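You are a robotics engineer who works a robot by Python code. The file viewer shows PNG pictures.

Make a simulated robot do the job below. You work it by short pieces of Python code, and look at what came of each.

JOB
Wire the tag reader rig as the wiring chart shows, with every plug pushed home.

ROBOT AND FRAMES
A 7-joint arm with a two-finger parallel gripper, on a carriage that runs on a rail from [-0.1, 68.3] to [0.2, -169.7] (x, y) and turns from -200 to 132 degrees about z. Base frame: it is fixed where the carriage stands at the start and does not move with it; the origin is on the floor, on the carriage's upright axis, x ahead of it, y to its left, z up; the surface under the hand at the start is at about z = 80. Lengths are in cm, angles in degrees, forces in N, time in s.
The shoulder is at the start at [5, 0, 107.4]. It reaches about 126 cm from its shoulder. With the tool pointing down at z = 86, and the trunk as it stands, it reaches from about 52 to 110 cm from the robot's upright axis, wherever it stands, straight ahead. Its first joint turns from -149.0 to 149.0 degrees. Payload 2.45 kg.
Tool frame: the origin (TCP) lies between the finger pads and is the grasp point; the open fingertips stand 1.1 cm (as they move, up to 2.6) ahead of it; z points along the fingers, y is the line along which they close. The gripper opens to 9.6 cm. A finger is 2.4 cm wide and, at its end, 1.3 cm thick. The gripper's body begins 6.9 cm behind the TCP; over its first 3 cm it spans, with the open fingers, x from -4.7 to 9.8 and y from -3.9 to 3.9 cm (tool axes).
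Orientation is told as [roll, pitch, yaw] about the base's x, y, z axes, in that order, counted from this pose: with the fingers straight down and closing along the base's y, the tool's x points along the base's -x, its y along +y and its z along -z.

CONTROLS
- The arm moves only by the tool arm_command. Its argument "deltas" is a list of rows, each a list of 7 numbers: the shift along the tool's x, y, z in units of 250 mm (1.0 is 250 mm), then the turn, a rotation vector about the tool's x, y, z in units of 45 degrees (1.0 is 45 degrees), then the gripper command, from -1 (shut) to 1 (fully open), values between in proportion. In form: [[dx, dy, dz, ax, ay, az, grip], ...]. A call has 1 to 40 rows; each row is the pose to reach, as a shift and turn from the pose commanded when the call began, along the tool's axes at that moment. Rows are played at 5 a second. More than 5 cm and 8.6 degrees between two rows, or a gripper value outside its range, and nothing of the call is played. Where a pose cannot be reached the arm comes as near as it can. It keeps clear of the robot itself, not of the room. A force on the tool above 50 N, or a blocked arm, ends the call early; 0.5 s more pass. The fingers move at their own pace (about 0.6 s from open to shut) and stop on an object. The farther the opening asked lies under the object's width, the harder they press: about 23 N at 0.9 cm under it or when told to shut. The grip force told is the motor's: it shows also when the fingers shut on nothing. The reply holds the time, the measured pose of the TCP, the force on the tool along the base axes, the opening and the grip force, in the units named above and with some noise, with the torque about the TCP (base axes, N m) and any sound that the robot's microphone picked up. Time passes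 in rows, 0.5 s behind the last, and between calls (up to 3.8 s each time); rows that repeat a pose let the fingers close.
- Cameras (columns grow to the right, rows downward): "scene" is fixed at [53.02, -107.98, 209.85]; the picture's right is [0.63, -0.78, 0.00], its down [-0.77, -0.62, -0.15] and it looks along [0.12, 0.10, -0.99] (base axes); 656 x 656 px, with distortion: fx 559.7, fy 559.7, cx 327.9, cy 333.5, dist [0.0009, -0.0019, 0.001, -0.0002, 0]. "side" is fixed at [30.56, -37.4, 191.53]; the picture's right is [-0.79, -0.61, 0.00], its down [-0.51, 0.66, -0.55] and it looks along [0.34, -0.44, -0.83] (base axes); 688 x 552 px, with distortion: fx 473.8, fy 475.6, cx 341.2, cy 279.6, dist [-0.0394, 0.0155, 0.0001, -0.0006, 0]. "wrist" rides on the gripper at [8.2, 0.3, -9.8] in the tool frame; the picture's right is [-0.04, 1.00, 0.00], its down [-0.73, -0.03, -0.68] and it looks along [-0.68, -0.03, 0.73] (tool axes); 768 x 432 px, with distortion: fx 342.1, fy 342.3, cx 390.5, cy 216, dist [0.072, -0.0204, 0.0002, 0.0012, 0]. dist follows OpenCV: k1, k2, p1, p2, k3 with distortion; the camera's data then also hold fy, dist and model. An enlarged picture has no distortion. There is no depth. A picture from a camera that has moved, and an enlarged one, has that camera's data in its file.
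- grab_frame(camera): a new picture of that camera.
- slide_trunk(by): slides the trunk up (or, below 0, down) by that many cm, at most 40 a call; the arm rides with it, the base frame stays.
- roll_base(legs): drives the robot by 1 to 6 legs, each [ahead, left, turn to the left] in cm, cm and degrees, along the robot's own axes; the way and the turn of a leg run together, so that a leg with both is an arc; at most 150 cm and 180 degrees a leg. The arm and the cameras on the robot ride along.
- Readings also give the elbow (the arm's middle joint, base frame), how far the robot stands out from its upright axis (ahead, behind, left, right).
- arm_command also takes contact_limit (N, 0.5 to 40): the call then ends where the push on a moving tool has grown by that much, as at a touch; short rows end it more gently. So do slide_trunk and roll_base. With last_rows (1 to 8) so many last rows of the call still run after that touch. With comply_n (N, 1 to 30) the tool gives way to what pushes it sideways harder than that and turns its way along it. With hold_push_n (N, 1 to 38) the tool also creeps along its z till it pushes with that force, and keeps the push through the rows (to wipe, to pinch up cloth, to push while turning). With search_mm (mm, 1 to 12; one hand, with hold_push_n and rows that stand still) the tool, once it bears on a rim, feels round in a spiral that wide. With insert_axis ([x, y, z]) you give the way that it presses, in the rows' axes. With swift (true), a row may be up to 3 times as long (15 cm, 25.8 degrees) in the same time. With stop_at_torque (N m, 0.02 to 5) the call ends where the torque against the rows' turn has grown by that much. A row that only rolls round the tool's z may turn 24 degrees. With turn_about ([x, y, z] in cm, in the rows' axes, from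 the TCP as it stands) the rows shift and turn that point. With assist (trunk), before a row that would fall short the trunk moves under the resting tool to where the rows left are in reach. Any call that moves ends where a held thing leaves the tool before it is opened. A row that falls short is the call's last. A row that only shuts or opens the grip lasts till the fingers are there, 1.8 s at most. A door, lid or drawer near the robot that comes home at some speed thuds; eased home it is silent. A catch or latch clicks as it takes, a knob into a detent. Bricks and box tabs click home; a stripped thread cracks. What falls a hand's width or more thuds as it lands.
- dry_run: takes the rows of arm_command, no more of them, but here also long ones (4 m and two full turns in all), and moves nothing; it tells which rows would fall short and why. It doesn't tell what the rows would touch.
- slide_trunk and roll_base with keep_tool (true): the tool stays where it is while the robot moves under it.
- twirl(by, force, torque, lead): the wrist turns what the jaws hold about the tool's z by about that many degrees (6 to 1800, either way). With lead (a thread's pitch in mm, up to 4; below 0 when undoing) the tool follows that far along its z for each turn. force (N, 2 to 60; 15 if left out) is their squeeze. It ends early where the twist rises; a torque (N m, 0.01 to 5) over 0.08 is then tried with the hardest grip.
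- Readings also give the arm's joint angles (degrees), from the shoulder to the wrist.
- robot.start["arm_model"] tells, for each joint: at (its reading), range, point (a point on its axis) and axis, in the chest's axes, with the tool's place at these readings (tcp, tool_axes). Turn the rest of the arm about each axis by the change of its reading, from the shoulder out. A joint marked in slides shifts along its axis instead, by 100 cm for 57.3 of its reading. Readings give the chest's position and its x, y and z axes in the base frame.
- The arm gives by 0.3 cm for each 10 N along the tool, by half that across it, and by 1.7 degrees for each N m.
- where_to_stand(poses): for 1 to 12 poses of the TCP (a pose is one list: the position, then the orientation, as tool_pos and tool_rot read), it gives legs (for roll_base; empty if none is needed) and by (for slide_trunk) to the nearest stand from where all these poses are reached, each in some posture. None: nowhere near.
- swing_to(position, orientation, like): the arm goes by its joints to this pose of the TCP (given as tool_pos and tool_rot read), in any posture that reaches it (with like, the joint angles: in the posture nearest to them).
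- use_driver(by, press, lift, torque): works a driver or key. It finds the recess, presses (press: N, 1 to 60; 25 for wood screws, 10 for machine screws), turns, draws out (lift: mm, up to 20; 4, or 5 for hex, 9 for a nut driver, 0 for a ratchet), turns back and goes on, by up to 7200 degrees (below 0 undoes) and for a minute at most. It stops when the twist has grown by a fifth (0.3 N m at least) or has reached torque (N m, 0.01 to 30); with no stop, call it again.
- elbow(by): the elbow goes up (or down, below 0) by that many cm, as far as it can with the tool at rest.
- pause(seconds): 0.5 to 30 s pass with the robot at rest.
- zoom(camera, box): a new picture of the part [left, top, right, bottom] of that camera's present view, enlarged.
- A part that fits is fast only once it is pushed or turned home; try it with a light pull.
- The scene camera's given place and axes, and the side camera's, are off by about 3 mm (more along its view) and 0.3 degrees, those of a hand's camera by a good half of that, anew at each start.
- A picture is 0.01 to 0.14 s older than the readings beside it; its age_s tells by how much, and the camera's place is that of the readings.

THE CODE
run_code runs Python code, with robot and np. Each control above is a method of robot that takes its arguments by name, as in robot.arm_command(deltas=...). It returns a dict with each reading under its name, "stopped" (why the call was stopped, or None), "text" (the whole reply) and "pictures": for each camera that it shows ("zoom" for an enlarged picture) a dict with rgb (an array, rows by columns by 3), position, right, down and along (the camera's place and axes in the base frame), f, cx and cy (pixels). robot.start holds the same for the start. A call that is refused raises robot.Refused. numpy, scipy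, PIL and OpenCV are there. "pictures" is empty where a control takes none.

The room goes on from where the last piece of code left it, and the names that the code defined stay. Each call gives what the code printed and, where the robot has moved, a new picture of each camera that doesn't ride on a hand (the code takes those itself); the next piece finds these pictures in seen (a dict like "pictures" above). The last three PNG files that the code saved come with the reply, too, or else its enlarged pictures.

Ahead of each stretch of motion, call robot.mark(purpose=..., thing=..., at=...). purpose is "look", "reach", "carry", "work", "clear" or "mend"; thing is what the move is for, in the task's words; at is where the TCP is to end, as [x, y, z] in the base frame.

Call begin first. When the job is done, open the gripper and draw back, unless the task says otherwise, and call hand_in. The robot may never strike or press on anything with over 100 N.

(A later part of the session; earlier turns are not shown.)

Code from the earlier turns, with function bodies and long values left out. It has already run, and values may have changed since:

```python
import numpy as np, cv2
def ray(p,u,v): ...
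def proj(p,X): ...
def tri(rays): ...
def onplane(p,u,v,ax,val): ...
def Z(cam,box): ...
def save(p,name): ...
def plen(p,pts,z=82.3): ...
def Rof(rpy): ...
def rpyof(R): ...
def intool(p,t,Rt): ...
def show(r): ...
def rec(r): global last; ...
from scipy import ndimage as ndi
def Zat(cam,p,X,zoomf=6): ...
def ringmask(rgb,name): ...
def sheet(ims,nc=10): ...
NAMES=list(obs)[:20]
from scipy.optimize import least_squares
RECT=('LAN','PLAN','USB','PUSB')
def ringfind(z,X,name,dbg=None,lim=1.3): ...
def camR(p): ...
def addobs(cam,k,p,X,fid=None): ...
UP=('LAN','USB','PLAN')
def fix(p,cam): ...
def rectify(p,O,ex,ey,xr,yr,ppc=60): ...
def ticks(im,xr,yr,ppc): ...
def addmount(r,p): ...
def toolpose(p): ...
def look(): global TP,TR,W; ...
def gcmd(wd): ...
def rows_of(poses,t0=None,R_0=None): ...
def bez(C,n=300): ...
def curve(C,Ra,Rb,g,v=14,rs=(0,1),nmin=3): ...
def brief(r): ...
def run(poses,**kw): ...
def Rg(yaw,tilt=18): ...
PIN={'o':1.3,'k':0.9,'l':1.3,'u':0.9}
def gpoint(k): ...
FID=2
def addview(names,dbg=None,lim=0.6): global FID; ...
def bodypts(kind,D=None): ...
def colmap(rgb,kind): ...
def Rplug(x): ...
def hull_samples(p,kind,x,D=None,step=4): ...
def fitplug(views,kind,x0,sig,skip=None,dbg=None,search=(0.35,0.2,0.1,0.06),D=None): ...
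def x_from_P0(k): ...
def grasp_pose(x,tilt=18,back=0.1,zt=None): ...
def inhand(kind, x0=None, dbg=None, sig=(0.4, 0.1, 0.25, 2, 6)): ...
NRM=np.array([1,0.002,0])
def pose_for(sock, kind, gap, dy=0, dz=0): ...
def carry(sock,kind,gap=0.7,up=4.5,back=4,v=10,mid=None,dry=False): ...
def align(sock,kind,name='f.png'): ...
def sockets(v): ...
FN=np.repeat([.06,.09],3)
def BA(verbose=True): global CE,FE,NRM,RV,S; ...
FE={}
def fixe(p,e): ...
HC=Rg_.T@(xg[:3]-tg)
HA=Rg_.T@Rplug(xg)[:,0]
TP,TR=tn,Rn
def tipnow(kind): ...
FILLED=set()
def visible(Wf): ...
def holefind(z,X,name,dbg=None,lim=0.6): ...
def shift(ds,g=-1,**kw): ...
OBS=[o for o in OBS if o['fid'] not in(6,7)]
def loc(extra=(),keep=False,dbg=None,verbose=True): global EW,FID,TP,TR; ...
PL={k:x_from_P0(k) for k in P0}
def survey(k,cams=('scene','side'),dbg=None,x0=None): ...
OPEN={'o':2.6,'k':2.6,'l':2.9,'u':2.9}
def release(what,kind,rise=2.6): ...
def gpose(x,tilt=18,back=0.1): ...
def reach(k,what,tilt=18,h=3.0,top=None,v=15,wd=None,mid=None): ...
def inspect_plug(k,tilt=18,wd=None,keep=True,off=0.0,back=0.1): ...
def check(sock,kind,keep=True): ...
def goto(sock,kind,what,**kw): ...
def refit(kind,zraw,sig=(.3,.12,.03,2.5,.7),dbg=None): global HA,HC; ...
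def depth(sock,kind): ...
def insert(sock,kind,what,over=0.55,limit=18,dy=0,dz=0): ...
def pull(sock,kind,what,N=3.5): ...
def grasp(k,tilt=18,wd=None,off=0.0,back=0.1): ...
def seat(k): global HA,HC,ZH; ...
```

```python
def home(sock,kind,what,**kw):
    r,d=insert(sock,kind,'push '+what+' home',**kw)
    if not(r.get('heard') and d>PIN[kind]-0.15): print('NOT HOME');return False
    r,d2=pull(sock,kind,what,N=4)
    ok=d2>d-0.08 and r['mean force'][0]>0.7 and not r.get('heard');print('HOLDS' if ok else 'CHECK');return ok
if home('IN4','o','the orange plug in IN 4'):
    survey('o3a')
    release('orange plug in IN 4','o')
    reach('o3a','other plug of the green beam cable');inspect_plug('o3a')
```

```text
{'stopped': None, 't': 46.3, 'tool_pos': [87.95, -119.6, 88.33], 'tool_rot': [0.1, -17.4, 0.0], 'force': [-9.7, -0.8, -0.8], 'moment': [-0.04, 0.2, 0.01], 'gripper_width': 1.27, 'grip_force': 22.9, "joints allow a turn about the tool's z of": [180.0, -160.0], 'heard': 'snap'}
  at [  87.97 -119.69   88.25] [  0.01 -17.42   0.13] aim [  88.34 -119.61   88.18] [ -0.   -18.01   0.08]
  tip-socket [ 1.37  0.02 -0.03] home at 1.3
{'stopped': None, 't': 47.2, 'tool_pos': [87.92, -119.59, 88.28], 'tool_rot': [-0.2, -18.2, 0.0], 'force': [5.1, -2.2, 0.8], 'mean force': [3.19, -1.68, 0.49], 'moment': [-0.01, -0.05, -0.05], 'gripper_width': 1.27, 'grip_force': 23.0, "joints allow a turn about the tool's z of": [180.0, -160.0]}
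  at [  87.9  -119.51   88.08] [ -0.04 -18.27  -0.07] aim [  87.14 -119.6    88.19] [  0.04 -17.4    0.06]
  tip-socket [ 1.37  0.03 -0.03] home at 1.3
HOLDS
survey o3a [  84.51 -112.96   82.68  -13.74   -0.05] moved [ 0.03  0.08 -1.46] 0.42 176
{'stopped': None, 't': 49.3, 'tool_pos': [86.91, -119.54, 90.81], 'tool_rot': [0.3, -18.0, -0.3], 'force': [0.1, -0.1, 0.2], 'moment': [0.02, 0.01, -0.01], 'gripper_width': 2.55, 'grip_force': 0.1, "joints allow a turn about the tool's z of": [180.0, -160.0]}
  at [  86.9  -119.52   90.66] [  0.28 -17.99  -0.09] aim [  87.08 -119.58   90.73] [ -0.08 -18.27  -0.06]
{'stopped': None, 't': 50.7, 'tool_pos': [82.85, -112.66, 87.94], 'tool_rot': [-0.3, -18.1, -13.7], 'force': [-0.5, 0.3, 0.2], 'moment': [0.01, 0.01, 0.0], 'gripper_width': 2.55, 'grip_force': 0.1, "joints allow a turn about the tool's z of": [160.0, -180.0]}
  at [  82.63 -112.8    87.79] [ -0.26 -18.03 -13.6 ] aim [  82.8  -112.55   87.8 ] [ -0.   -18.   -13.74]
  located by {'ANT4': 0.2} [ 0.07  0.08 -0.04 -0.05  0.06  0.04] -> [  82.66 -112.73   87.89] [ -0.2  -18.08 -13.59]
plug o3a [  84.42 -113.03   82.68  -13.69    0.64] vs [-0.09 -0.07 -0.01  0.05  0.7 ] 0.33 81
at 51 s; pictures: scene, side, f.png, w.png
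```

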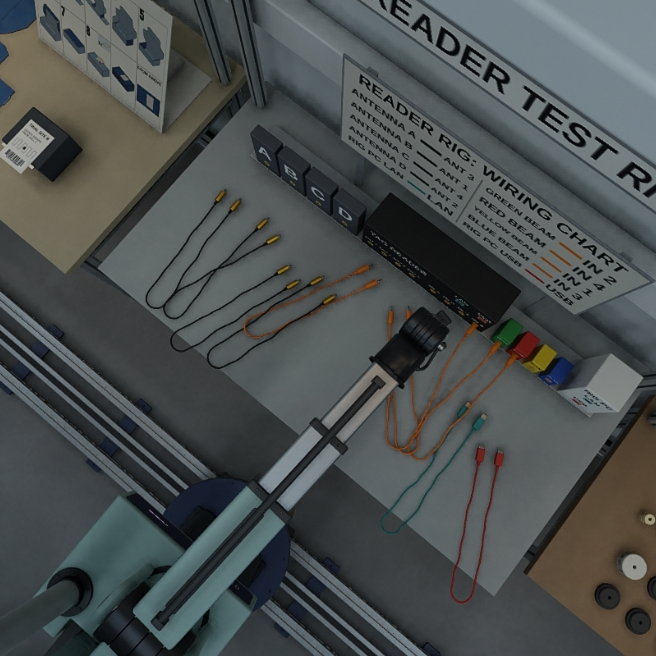

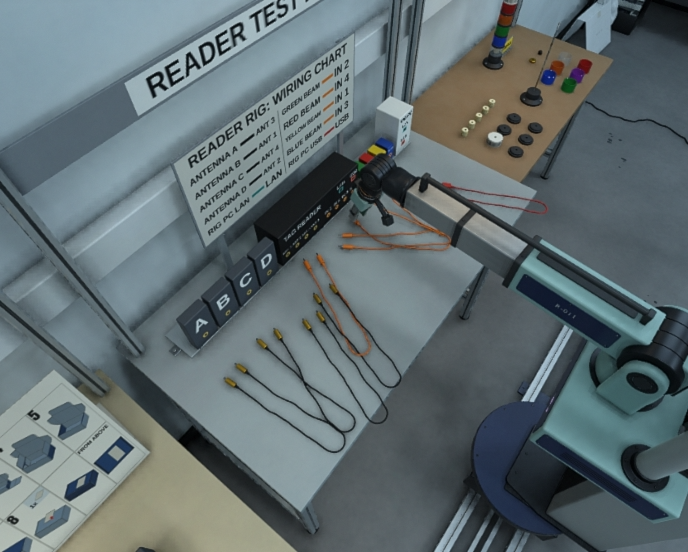

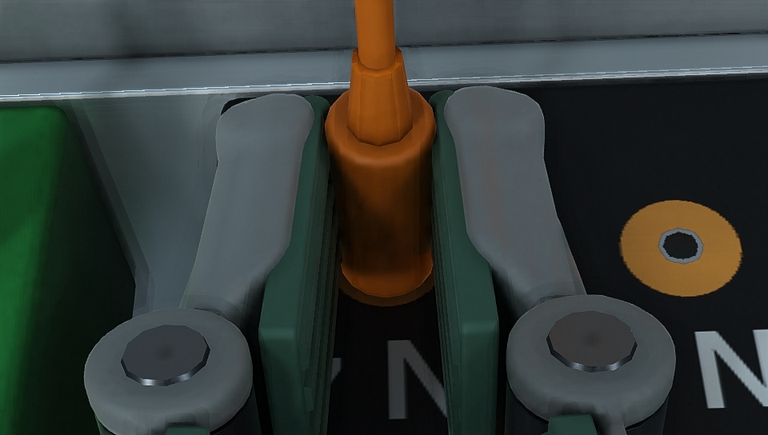

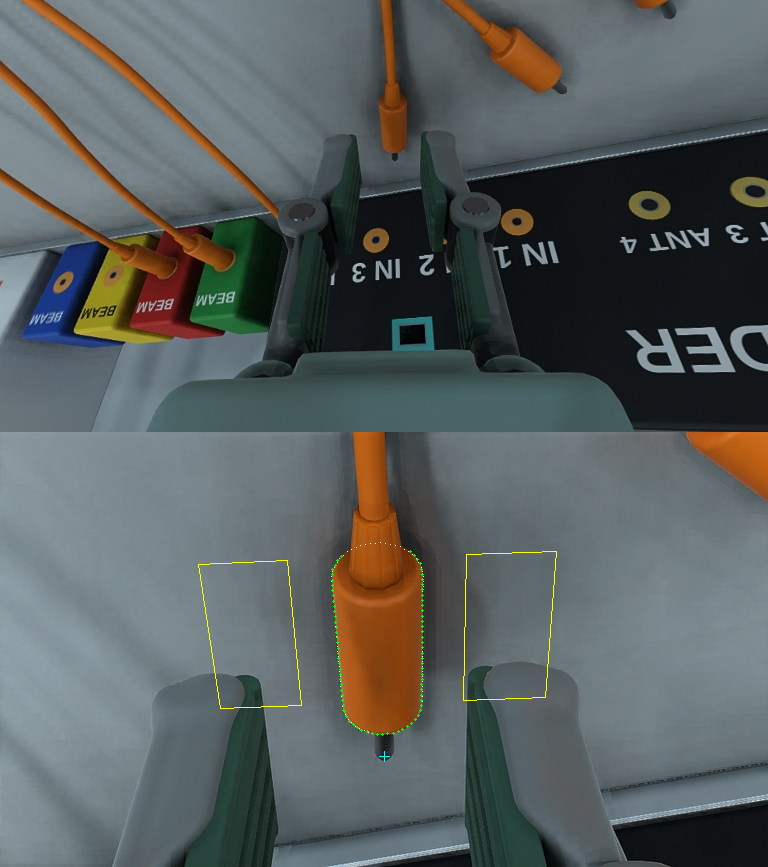

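```python
def ringok(z,X,name):
    a=np.linspace(0,2*np.pi,24,endpoint=False);c,s=np.cos(a),np.sin(a)
    if name in RECT:
        hw,hh=(1.06,0.86) if 'LAN' in name else (1.07,0.81)
        f=lambda d:1/np.maximum(np.abs(c)/(hw+d),np.abs(s)/(hh+d))
    else: f=lambda d:np.full(24,0.82+d)
    m=ringmask(z['rgb'],name);v=[]
    for d in(-0.08,0.08):
        uv=proj(z,X+np.stack([0*a,f(d)*c,f(d)*s],1));v.append(ndi.map_coordinates(m,[uv[:,1],uv[:,0]],order=1,mode='nearest'))
    k=v[0]-v[1];return (k>0.45*np.percentile(k,75)).mean()>=0.8
def visible(Wf):
    out=[]
    for k in NAMES:
        if k in FILLED: continue
        c=S[k]-Wf['position']
        if c@Wf['along']<5 or np.linalg.norm(c)>40: continue
        h=1.15 if k in RECT else 0.9
        uv=proj(Wf,[S[k]+[0,a*h,b*0.9] for a in(-1,0,1) for b in(-1,0,1)])
        if uv[:,0].min()<2 or uv[:,0].max()>766 or uv[:,1].min()<2 or uv[:,1].max()>430: continue
        u,v=uv[4]
        if v>368 and 145<u<635: continue
        out.append(k)
    return out
def loc(extra=(),keep=False,dbg=None,verbose=True):
    global FID,TP,TR,EW
    Wf=fix(W,'wrist');new=[]
    for k in [k for k in visible(Wf) if k not in extra]+list(extra):
        dist=np.dot(S[k]-Wf['position'],Wf['along']);zf=float(np.clip(432/(342/dist*4.2),1.5,6))
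        z=Zat('wrist',Wf,S[k],zf)
        Xc,sc=(holefind if k in extra else ringfind)(z,S[k],k,dbg=dbg,lim=0.5)
        if np.linalg.norm(Xc-S[k])<0.45 and sc>(12 if k in extra else 22) and (k in extra or ringok(z,Xc,k)): addobs('wrist',k,z,Xc,fid=FID);new.append(OBS.pop())
    e=np.zeros(6);rr=[]
    if new:
        def res(e):
            out=[]
            for o in new:
                ee=e+CE['wrist'];c=o['R'].T@(S[o['k']]-o['pos'])-ee[:3];c=c-np.cross(np.radians(ee[3:]),c)
                out+=list((c[:2]/c[2]-o['xy'])*c[2]/0.01)
            return np.r_[out,e/FN]
        so=least_squares(res,e,loss='soft_l1',f_scale=2.0);e=so.x;rr=np.hypot(*so.fun[:-6].reshape(-1,2).T)
        if keep and len(new)>=3:
            OBS.extend([o for o,q in zip(new,rr) if q<3]);FE[FID]=e;BA(False);e=FE[FID];FID+=1
    EW=CE['wrist']+e;TP,TR=toolpose(fixe(W,e))
    if verbose: print('  located by',{o['k']:round(float(q),1) for o,q in zip(new,rr)},e.round(2),'->',TP.round(2),rpyof(TR).round(2))
inspect_plug('o3a')
if grasp('o3a'): goto('IN2','o','green beam cable plug to IN 2',up=2.5,back=1.2,v=7)
```

```text
located by {'ANT4': 0.3, 'IN1': 0.2, 'IN3': 0.4} [ 0.12  0.08  0.05 -0.05  0.05 -0.  ] -> [  82.75 -112.69   87.85] [ -0.24 -18.08 -13.57]
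plug o3a [  84.41 -112.97   82.67  -13.67    0.44] vs [-0.01  0.06 -0.    0.01 -0.21] 0.43 81
{'stopped': None, 't': 54.6, 'tool_pos': [83.63, -112.75, 84.89], 'tool_rot': [-0.2, -18.1, -13.6], 'force': [0.3, 0.3, -0.4], 'moment': [0.0, 0.03, 0.01], 'gripper_width': 1.29, 'grip_force': 23.4, "joints allow a turn about the tool's z of": [160.0, -180.0], 'a touch in row 12; it went on from row 13': ''}
  at [  83.63 -112.62   84.74] [ -0.15 -17.93 -13.5 ] aim [  83.59 -112.77   84.59] [  0.   -18.   -13.67]
in hand [  84.42 -112.96   82.67  -13.58    0.36] fit 0.76 74 [-0.12 -0.05  2.33] [-0.953  0.001  0.303] width 1.29 tool z 84.84
{'stopped': None, 't': 56.4, 'tool_pos': [85.85, -111.64, 88.22], 'tool_rot': [0.0, -17.7, -0.1], 'force': [0.0, -0.9, 0.8], 'moment': [0.02, 0.02, 0.01], 'gripper_width': 1.29, 'grip_force': 23.4, "joints allow a turn about the tool's z of": [170.0, -160.0]}
  at [  85.89 -111.48   88.18] [  0.06 -17.73  -0.1 ] aim [  85.84 -111.62   88.18] [ -0.   -17.63   0.08]
  located by {'ANT3': 0.2, 'ANT4': 0.1, 'USB': 0.1, 'IN2': 0.3} [-0.05 -0.04 -0.1   0.03 -0.01 -0.01] -> [  85.77 -111.53   88.18] [  0.05 -17.7   -0.1 ]
slip [-0.02 -0.   -0.   -0.06  0.09] 0.48
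tip-socket [-0.76  0.08  0.01] plug yaw,pitch [-0.1  0.1]
at 56 s; pictures: scene, side, h.png, w.png
```

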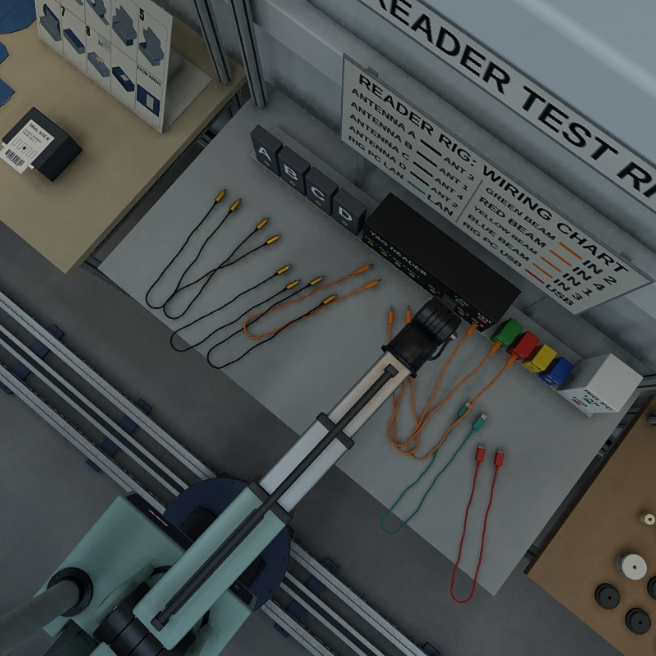

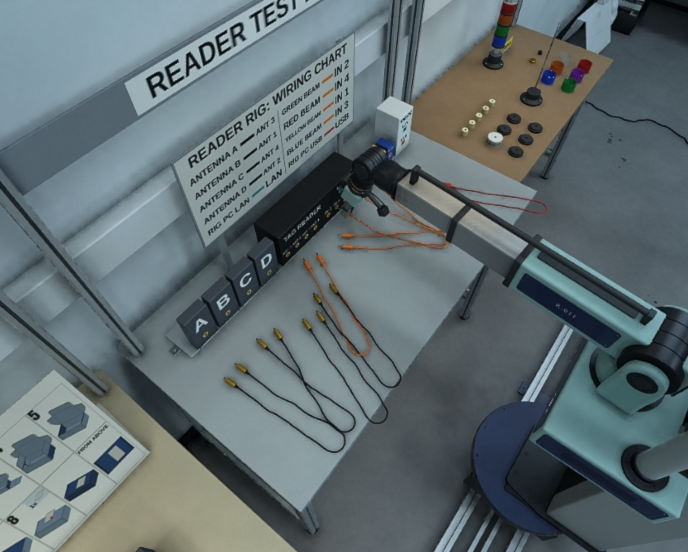

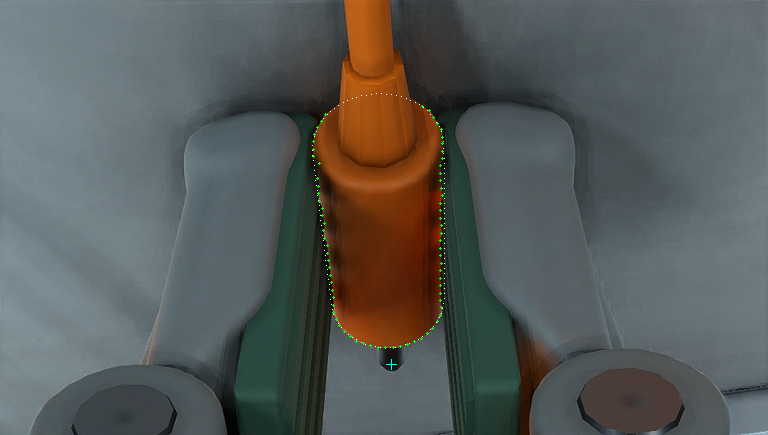

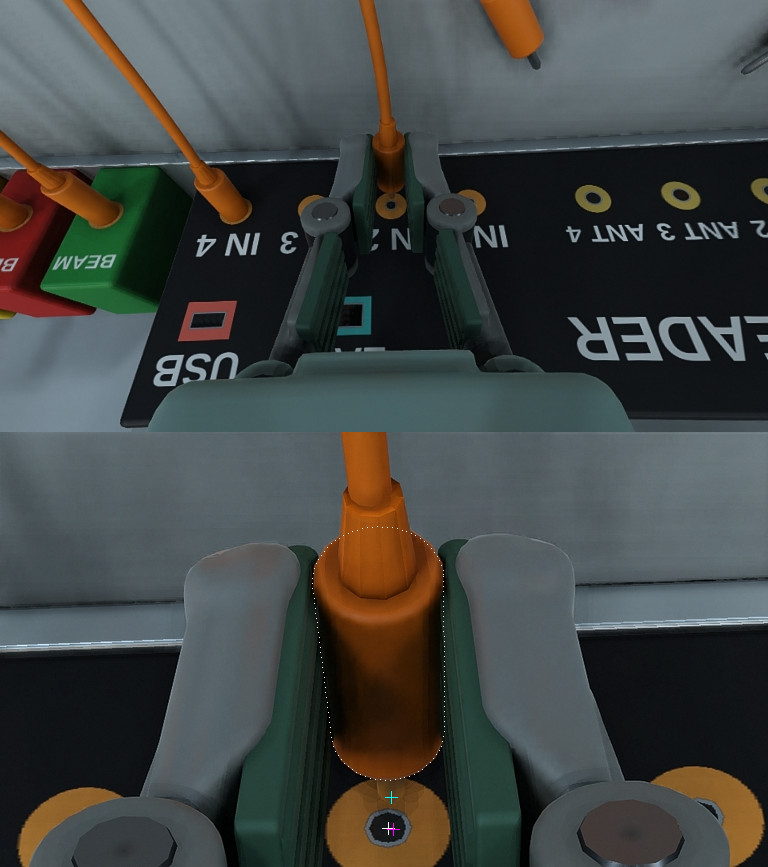

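```python
ok=home('IN2','o','the orange plug in IN 2')
dbg=[]
for k in['o2b','o2a']: survey(k,cams=('side',),dbg=dbg)
save(Z('side',[325,170,465,282]),'b.png');save(Z('scene',[365,285,495,415]),'a.png')
```

```text
{'stopped': None, 't': 59.4, 'tool_pos': [87.85, -111.55, 88.23], 'tool_rot': [0.0, -17.0, 0.0], 'force': [-11.6, -0.4, -1.5], 'moment': [-0.02, 0.19, 0.05], 'gripper_width': 1.29, 'grip_force': 23.1, "joints allow a turn about the tool's z of": [170.0, -160.0], 'heard': 'snap'}
  at [  87.87 -111.56   88.35] [  0.03 -17.01  -0.05] aim [  88.38 -111.61   88.18] [  0.   -17.63   0.08]
  tip-socket [1.32 0.   0.03] home at 1.3
{'stopped': None, 't': 60.5, 'tool_pos': [87.81, -111.57, 88.18], 'tool_rot': [0.1, -18.2, 0.0], 'force': [7.0, 1.8, 1.3], 'mean force': [5.31, 2.03, 1.36], 'moment': [0.04, -0.17, 0.06], 'gripper_width': 1.29, 'grip_force': 22.6, "joints allow a turn about the tool's z of": [170.0, -160.0]}
  at [  87.89 -111.57   88.27] [  0.23 -18.1   -0.06] aim [  87.03 -111.61   88.25] [  0.08 -16.97  -0.1 ]
  tip-socket [1.32 0.   0.04] home at 1.3
HOLDS
survey o2b [  82.75 -106.92   82.68   38.77    0.01] moved [ 0.    0.18 -0.78] 0.41 89
survey o2a [  80.01 -103.89   82.68   33.22    0.  ] moved [-0.12 -0.01  2.67] 0.42 89
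at 61 s; pictures: scene, side, f.png, b.png, a.png
```

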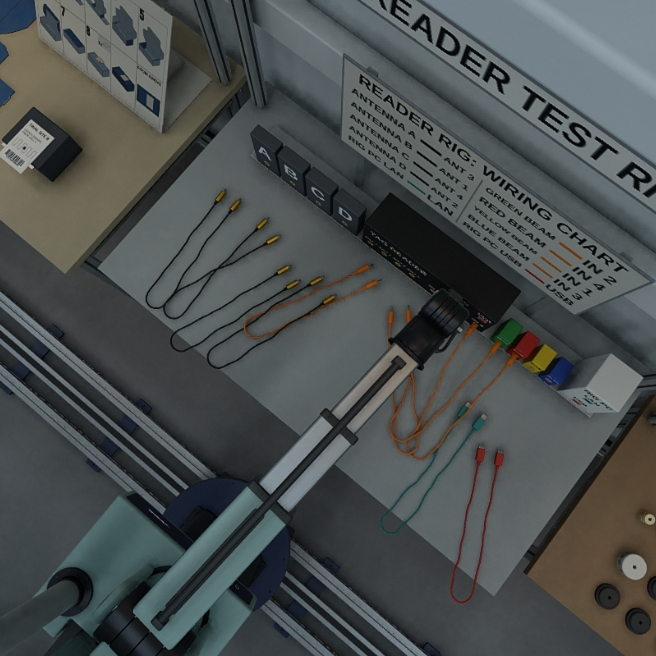

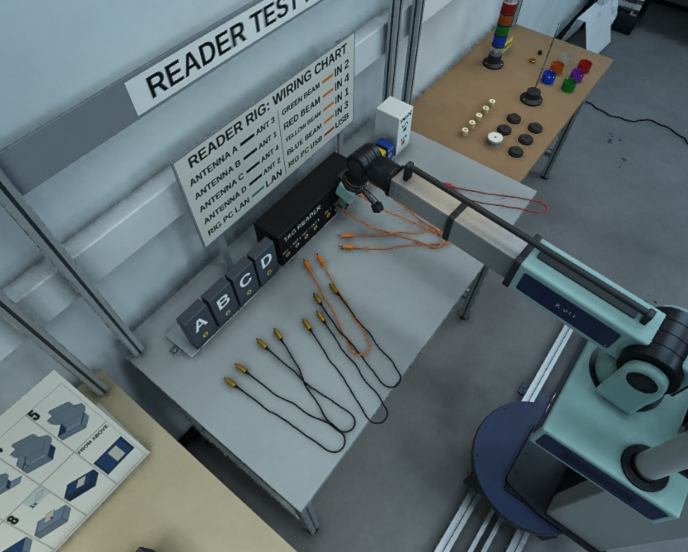

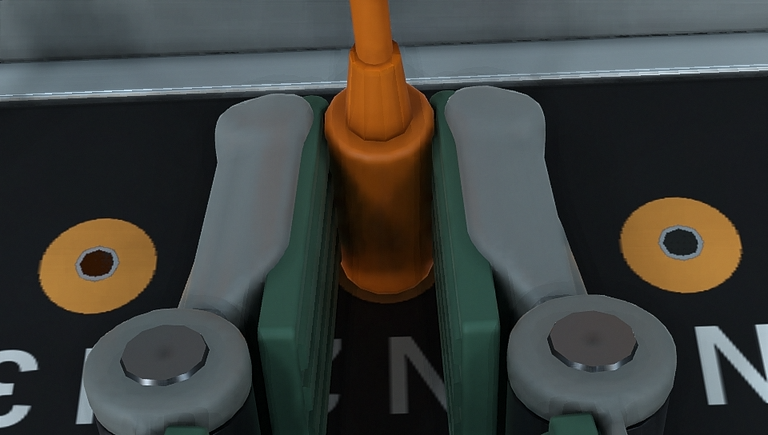

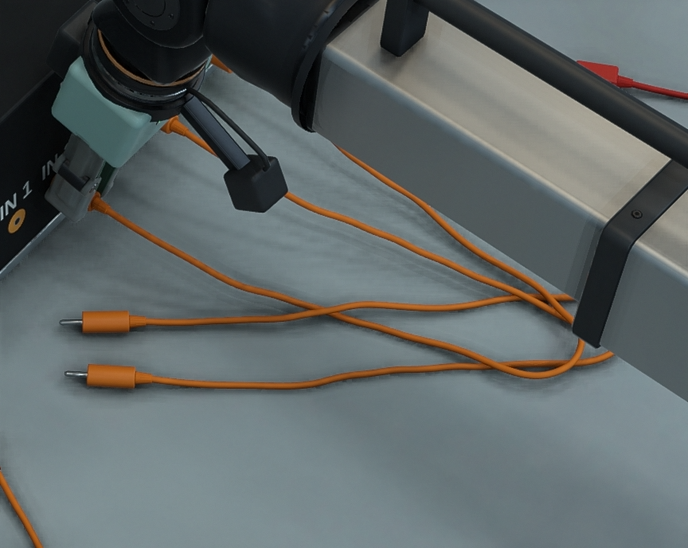

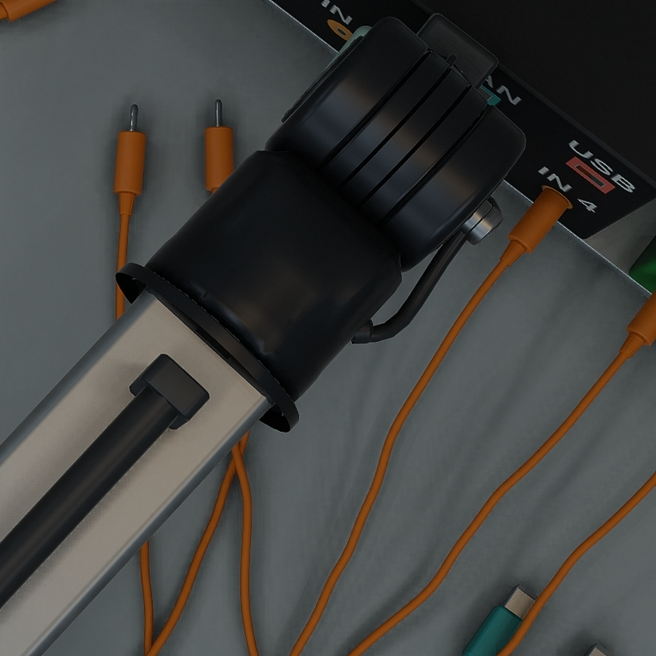

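```python
def pull(sock,kind,what,N=3.5):
    f=-last.get('mean force',last['force'])[0];b=(max(f,0)+3.3)/20.5
    robot.mark(purpose='work',thing='light pull on '+what,at=TP.round(1).tolist())
    r=shift([-NRM*b*0.6,-NRM*b,-NRM*b,-NRM*b]);return r,depth(sock,kind)
def handpts(w,kind=None):
    P=[]
    for s in(-1,1):
        for x in(-1.2,0,1.2):
            for z,o in((2.55,1.3),(1.5,1.3),(0.3,1.45),(-1,1.8),(-2.15,2.35),(-3.5,2.3),(-5,2.2),(-6.9,2.2)):
                P+=[(x,s*(w/2+o),z),(x,s*(w/2+o/2),z),(x,s*w/2,z)]
    n=len(P)
    for x in(-4.7,-2,0,3,6.5):
        for y in(-3.9,-2,0,2,3.9): P+=[(x,y,-6.9),(x,y,-9.9)] if x<5 else []
    for a in(-1.7,1.7):
        for b in(-1.7,1.7):
            for c in(-1.7,1.7): P.append((8.2+a,0.3+b,-9.8+c))
    P=np.array(P)
    if kind:
        up=np.cross(HA,[0,1,0]);P=np.vstack([P]+[[HC+HA*s+d*0.7 for d in(up,-up,np.array([0,1,0]),np.array([0,-1,0]))] for s in(-1.4,0,1.4)]+[[HC+HA*(1.4+PIN[kind])]])
    return P
BOX=[(-55.2,-85.5,95.7),(-87.2,-122.4,95.3),(-124.3,-141.6,89.7),(-143.2,-151.3,97.8)]
def clearance(ps,w,kind=None,skip=()):
    Q=handpts(w,kind);best={'rack':9,'plug':9,'cable':9};prev=(TP,TR)
    for t,R,_ in ps:
        for f in(0.5,1):
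            X=prev[0]*(1-f)+t*f+Q@(R if f==1 else (R+prev[1])/2).T
            for y1,y0,zt in BOX:
                d=np.stack([np.maximum(90.1-X[:,0],0),np.maximum(np.maximum(X[:,1]-y1,y0-X[:,1]),0),np.maximum(X[:,2]-zt,0)],1);best['rack']=min(best['rack'],np.linalg.norm(d,axis=1).min())
            for k in FILLED:
                if k in skip: continue
                s=S[k];u=k in UP
                O=np.array([s-[a,0,0] for a in np.arange(0.3,2.6,0.4)])
                best['plug']=min(best['plug'],np.linalg.norm(X[:,None]-O,axis=2).min()-(0.95 if k in RECT else 0.65))
                a=np.arange(3,15,0.4);O=np.stack([s[0]-a,s[1]+0*a,s[2]-np.interp(a,[4,9,15],[0,1.3,5] if u else [0,0.9,2.8])],1)
                best['cable']=min(best['cable'],np.linalg.norm(X[:,None]-O,axis=2).min()-0.3)
        prev=(t,R)
    return {k:round(float(v),2) for k,v in best.items()}
def reach(k,what,tilt=18,h=3.0,top=None,v=15,wd=None,mid=None,dry=False,rs=(0,0.85)):
    t,R=gpose(PL[k],tilt);t1=t-R[:,2]*h;wd=wd or OPEN[k[0]]
    top=TP[2]+0.5 if top is None else top
    a=TP+(t1-TP)*0.3;a[2]=top;b=t1-R[:,2]*((top-t1[2])/-R[2,2])
    C=[TP,a]+([] if mid is None else list(mid))+[b,t1]
    ps=curve(C,TR,R,gcmd(wd),v=v,rs=rs);c=clearance(ps,wd)
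    print('clearance',c,'in the descent',clearance([(t1+(t-t1)*s,R,0) for s in np.linspace(0,1,6)][1:],wd) if False else '')
    if dry: return ps
    assert c['rack']>0.25 and c['plug']>0.3,c
    robot.mark(purpose='reach',thing=what,at=t.round(1).tolist())
    return run(ps)
def carry(sock,kind,gap=0.7,up=4.5,back=4,hi=0.8,v=10,mid=None,dry=False,rs=(0.1,0.85)):
    t1,R1=pose_for(sock,kind,gap)
    C=[TP,TP+[0,0,up]]+([] if mid is None else [np.array(m,float) for m in mid])+[t1+[-back,0,hi],t1]
    ps=curve(C,TR,R1,-1,v=v,rs=rs);c=clearance(ps,last['gripper_width'],kind);print('clearance',c,'rows',len(ps),'top',max(p[0][2] for p in ps).round(1))
    if dry: return ps
    assert c['rack']>0.25 and c['plug']>0.3,c
    return run(ps)
release('orange plug in IN 2','o')
reach('o2b','orange cable plug for IN 3',wd=2.4,top=91.6,v=10);inspect_plug('o2b',wd=2.4)
```

```text
{'stopped': None, 't': 62.8, 'tool_pos': [86.92, -111.53, 90.82], 'tool_rot': [-0.1, -17.7, 0.2], 'force': [0.0, 0.5, -0.4], 'moment': [-0.04, -0.01, 0.0], 'gripper_width': 2.59, 'grip_force': 0.0, "joints allow a turn about the tool's z of": [170.0, -160.0]}
  at [  86.94 -111.6    90.86] [ -0.09 -17.68   0.2 ] aim [  87.05 -111.62   90.79] [  0.23 -18.04  -0.02]
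clearance {'rack': 1.34, 'plug': 2.05, 'cable': 1.03} in the descent 
{'stopped': None, 't': 65.3, 'tool_pos': [81.29, -108.16, 87.87], 'tool_rot': [0.0, -17.9, 38.6], 'force': [0.4, 0.7, 0.4], 'moment': [-0.03, 0.02, -0.03], 'gripper_width': 2.4, 'grip_force': 0.2, "joints allow a turn about the tool's z of": [210.0, -120.0]}
  at [  81.26 -108.15   87.84] [ -0.   -17.93  38.56] aim [  81.37 -108.02   87.8 ] [  0.   -18.    38.77]
  located by {'D': 0.4, 'ANT3': 0.3, 'ANT4': 0.3, 'IN3': 0.5, 'LAN': 0.7} [ 0.05 -0.08 -0.    0.03  0.07  0.03] -> [  81.19 -108.13   87.77] [  0.06 -17.91  38.59]
plug o2b [  82.86 -106.91   82.67   38.67    0.39] vs [ 0.11  0.01 -0.   -0.1   0.39] 0.38 80
at 65 s; pictures: scene, side, w.png
```

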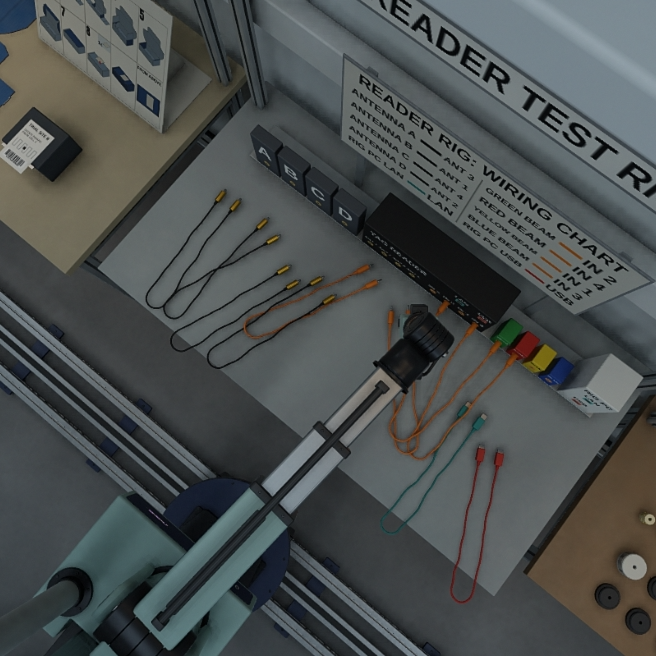

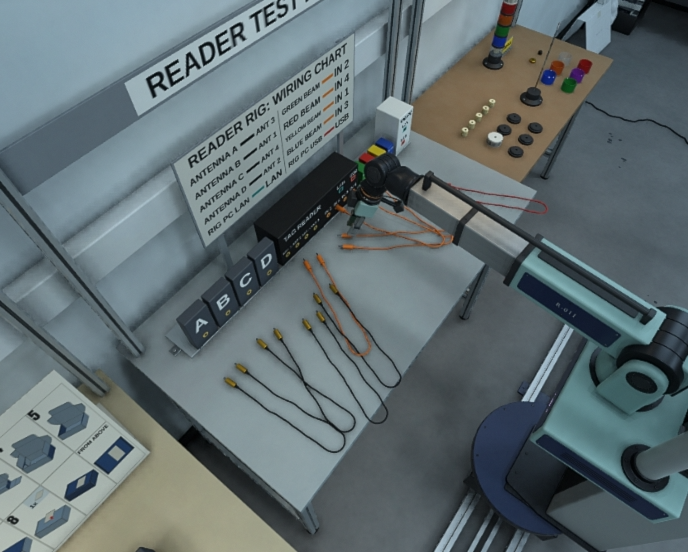

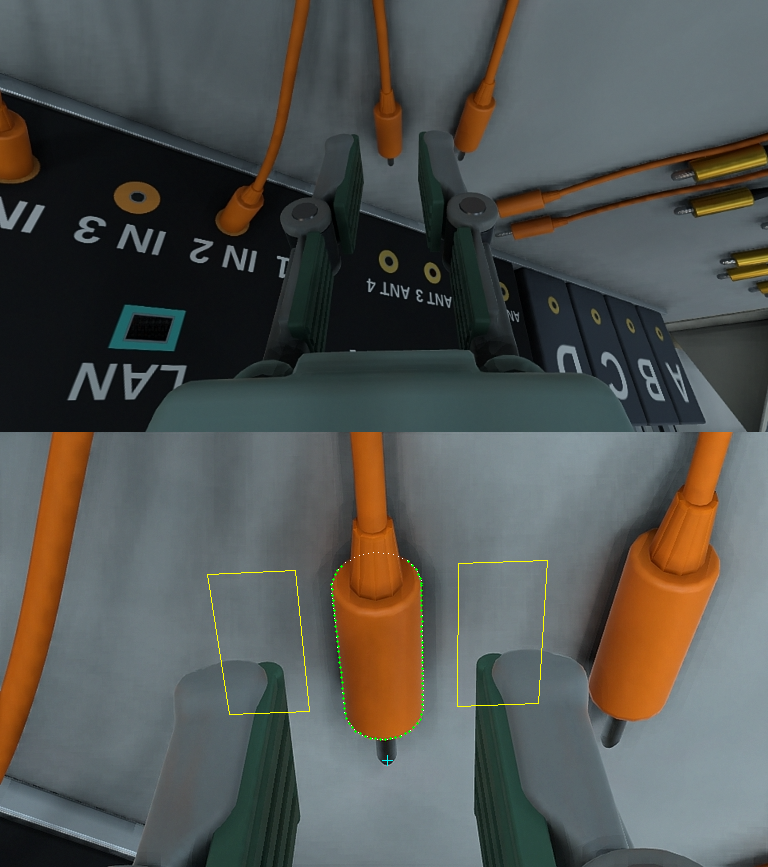

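```python
t,R=gpose(PL['o2b']);print(clearance([(TP+(t-TP)*s,R,0) for s in(0.3,0.6,1)],2.4))
if grasp('o2b',wd=2.4):
    for up,back,hi in((7,2.5,4),(8,2.5,4.5),(8,3,5.5),(9,2.5,5)): carry('IN3','o',up=up,back=back,hi=hi,v=8,dry=True)
```

```text
{'rack': 3.64, 'plug': 3.13, 'cable': 0.69}
{'stopped': None, 't': 69.0, 'tool_pos': [82.2, -107.4, 84.89], 'tool_rot': [0.0, -18.0, 38.6], 'force': [-0.2, -0.6, -0.7], 'moment': [0.02, 0.01, 0.03], 'gripper_width': 1.28, 'grip_force': 23.2, "joints allow a turn about the tool's z of": [210.0, -120.0], 'a touch in row 12; it went on from row 13': ''}
  at [  82.34 -107.35   84.81] [  0.02 -17.84  38.6 ] aim [  82.2  -107.44   84.59] [  0.   -18.    38.67]
in hand [  82.94 -106.95   82.67   38.84    0.39] fit 1.07 76 [-0.17 -0.04  2.33] [-0.954  0.005  0.301] width 1.28 tool z 84.84
clearance {'rack': 0.65, 'plug': 1.38, 'cable': 0.84} rows 12 top 90.7
clearance {'rack': 0.65, 'plug': 1.38, 'cable': 1.11} rows 12 top 91.3
clearance {'rack': 0.65, 'plug': 1.38, 'cable': 1.11} rows 12 top 91.7
clearance {'rack': 0.65, 'plug': 1.38, 'cable': 1.11} rows 12 top 91.8
at 69 s; pictures: scene, side, h.png
```

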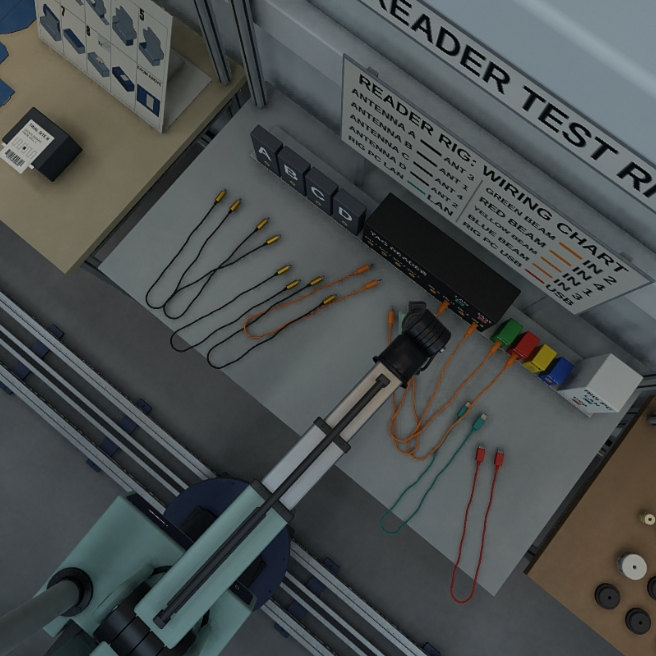

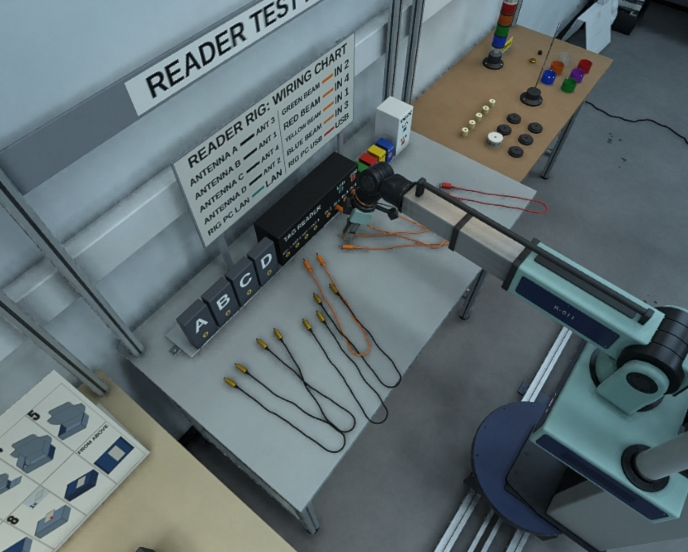

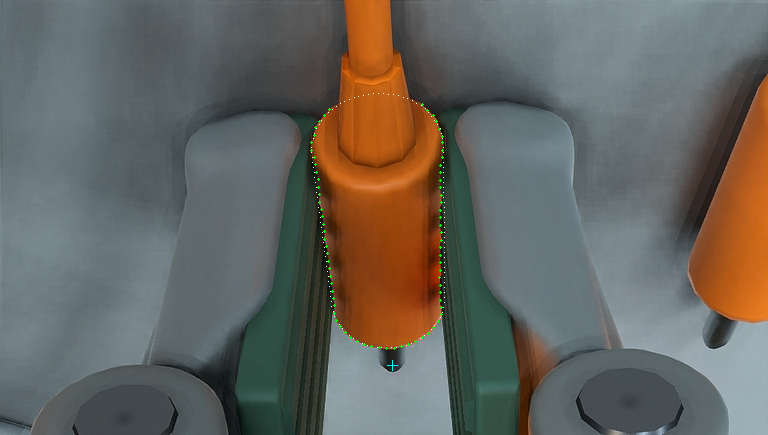

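```python
r=goto('IN3','o','orange cable plug to IN 3',up=8,back=2.5,hi=4.5,v=8)
```

```text
clearance {'rack': 0.65, 'plug': 1.38, 'cable': 1.11} rows 12 top 91.3
{'stopped': None, 't': 71.9, 'tool_pos': [85.96, -115.49, 88.15], 'tool_rot': [0.1, -17.5, -0.1], 'force': [0.7, 0.0, -0.6], 'moment': [-0.03, -0.01, 0.01], 'gripper_width': 1.28, 'grip_force': 22.9, "joints allow a turn about the tool's z of": [180.0, -160.0]}
  at [  85.95 -115.44   88.2 ] [  0.3  -17.5   -0.18] aim [  85.9  -115.62   88.16] [ -0.   -17.49  -0.15]
  located by {'ANT4': 0.2, 'IN1': 0.2, 'IN3': 0.2} [-0.04 -0.05  0.    0.03 -0.02 -0.06] -> [  85.92 -115.49   88.15] [  0.23 -17.47  -0.16]
slip [-0.01 -0.01 -0.   -0.02  0.1 ] 0.67
tip-socket [-0.68  0.13 -0.02] plug yaw,pitch [ 0.2 -0. ]
at 72 s; pictures: scene, side, w.png
```

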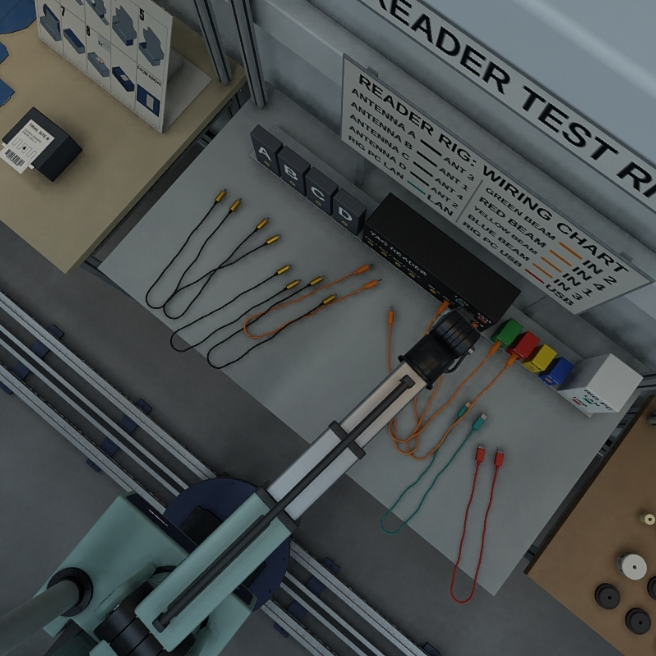

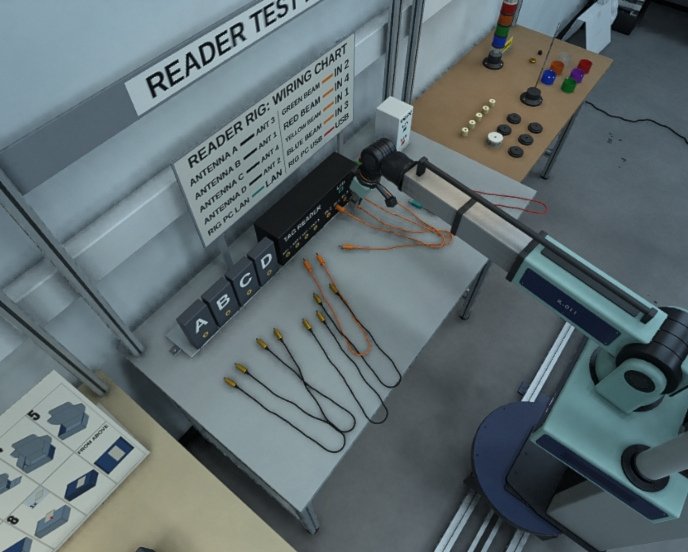

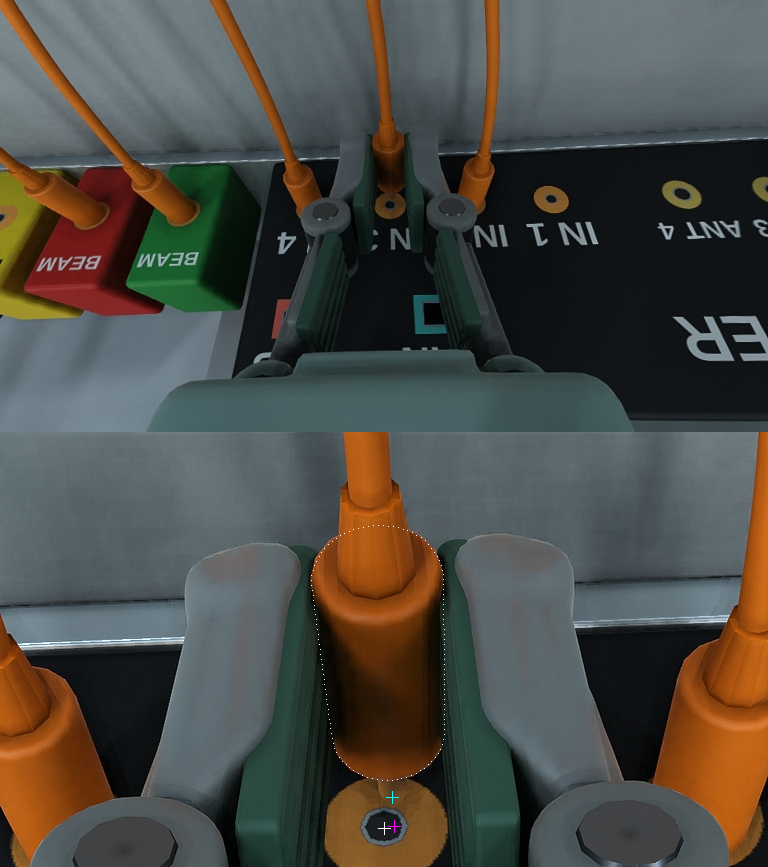

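```python
ok=home('IN3','o','the orange plug in IN 3')
for k in['ub','ua','lb']: survey(k,cams=('scene',))
z=Z('scene',[425,370,535,480]);save(np.clip(z['rgb']*1.6,0,255).astype(np.uint8),'a.png')
```

```text
{'stopped': None, 't': 74.6, 'tool_pos': [88.01, -115.69, 88.25], 'tool_rot': [0.3, -16.9, -0.1], 'force': [-11.8, 0.3, 0.2], 'moment': [0.01, 0.22, 0.05], 'gripper_width': 1.28, 'grip_force': 22.6, "joints allow a turn about the tool's z of": [180.0, -160.0], 'heard': 'snap'}
  at [  87.93 -115.68   88.2 ] [  0.29 -16.84  -0.04] aim [  88.45 -115.61   88.17] [  0.   -17.49  -0.15]
  tip-socket [ 1.34 -0.01  0.01] home at 1.3
{'stopped': None, 't': 75.5, 'tool_pos': [87.98, -115.69, 88.2], 'tool_rot': [0.1, -17.8, 0.0], 'force': [3.3, 1.5, 0.5], 'mean force': [3.19, 1.06, -0.61], 'moment': [0.01, -0.04, 0.02], 'gripper_width': 1.28, 'grip_force': 23.0, "joints allow a turn about the tool's z of": [180.0, -160.0]}
  at [  88.05 -115.68   88.05] [  0.24 -17.63  -0.01] aim [  87.22 -115.64   88.22] [  0.3  -16.86  -0.06]
  tip-socket [ 1.39  0.02 -0.02] home at 1.3
HOLDS
survey ub [  70.01 -142.16   82.68   25.43    0.16] moved [ 0.03  0.03 -1.19] 0.41 105
survey ua [  68.21 -138.36   82.68   25.39    0.11] moved [ 0.04  0.03 -0.01] 0.38 103
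survey lb [  73.41 -133.97   82.68    0.99    0.31] moved [ 0.06  0.06 -1.16] 0.17 88
at 76 s; pictures: scene, side, f.png, a.png
```

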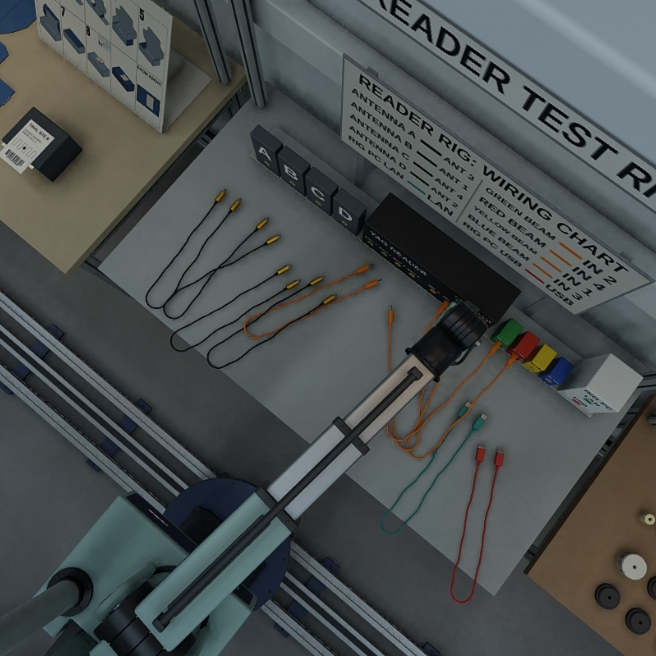

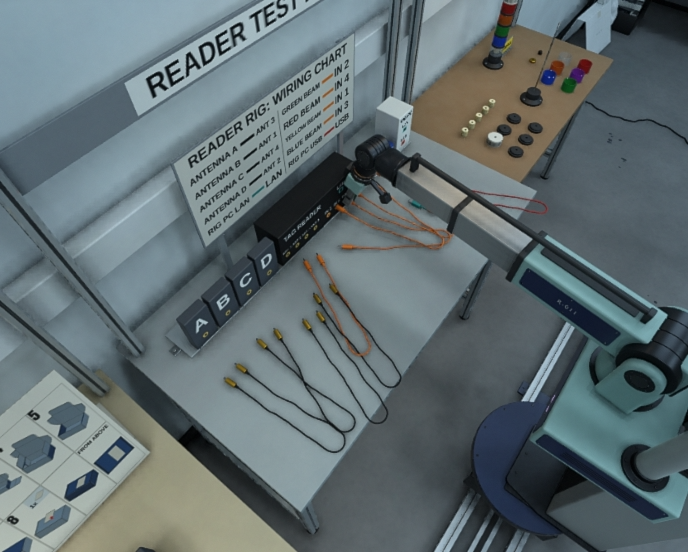

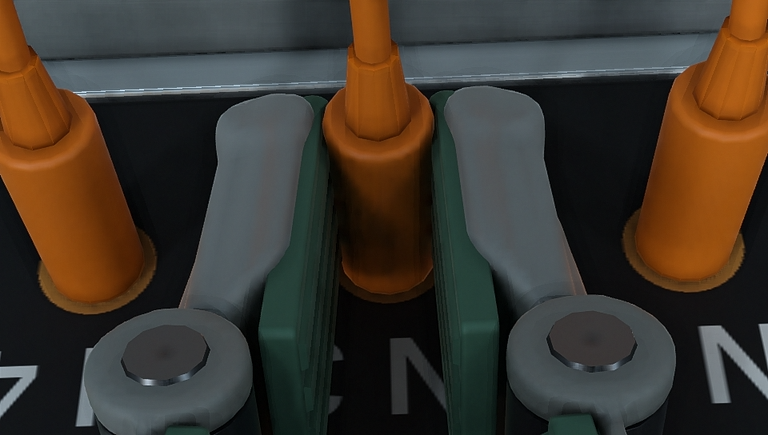

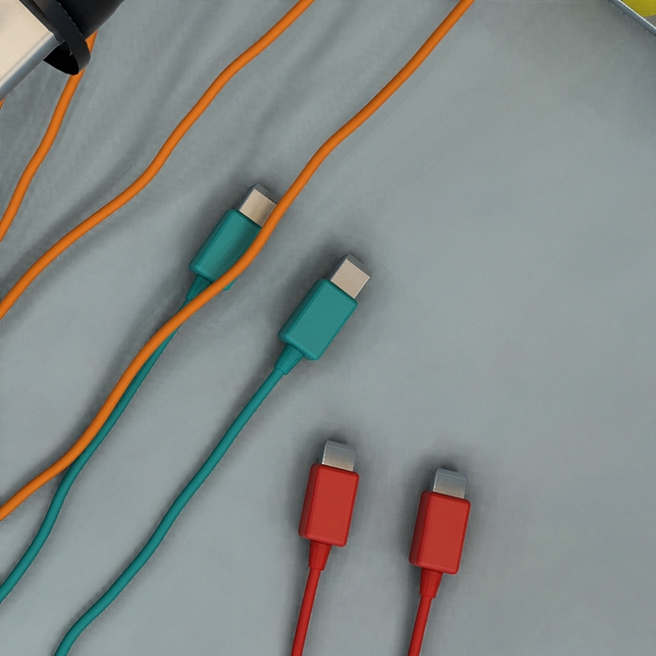

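```python
release('orange plug in IN 3','o')
reach('ub','USB plug for the rig PC',tilt=22,top=92);inspect_plug('ub',tilt=22)
```

```text
{'stopped': None, 't': 77.7, 'tool_pos': [86.76, -115.6, 90.74], 'tool_rot': [0.0, -17.6, 0.2], 'force': [0.0, 0.6, 0.7], 'moment': [-0.01, 0.01, -0.02], 'gripper_width': 2.57, 'grip_force': 0.0, "joints allow a turn about the tool's z of": [180.0, -160.0]}
  at [  86.9 -115.5   90.7] [  0.06 -17.71   0.08] aim [  87.2  -115.61   90.74] [  0.32 -17.65   0.03]
clearance {'rack': 1.53, 'plug': 1.91, 'cable': 1.83} in the descent 
{'stopped': None, 't': 81.0, 'tool_pos': [68.17, -143.16, 87.84], 'tool_rot': [0.1, -21.9, 25.1], 'force': [-0.4, 0.5, 0.0], 'moment': [-0.01, -0.01, 0.0], 'gripper_width': 2.89, 'grip_force': 0.0, "joints allow a turn about the tool's z of": [230.0, -110.0]}
  at [  68.18 -143.25   87.77] [  0.05 -21.78  25.24] aim [  68.07 -143.08   87.75] [  0.   -22.    25.43]
  located by {'Y': 0.6, 'Bl': 0.7, 'PLAN': 1.0, 'PUSB': 0.4} [-0.01  0.03  0.03 -0.06  0.03  0.04] -> [  68.22 -143.24   87.79] [  0.1  -21.84  25.22]
plug ub [  70.02 -142.18   82.65   25.29   -1.13] vs [ 0.01 -0.02 -0.02 -0.14 -1.29] 0.45 93
at 81 s; pictures: scene, side, w.png
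```

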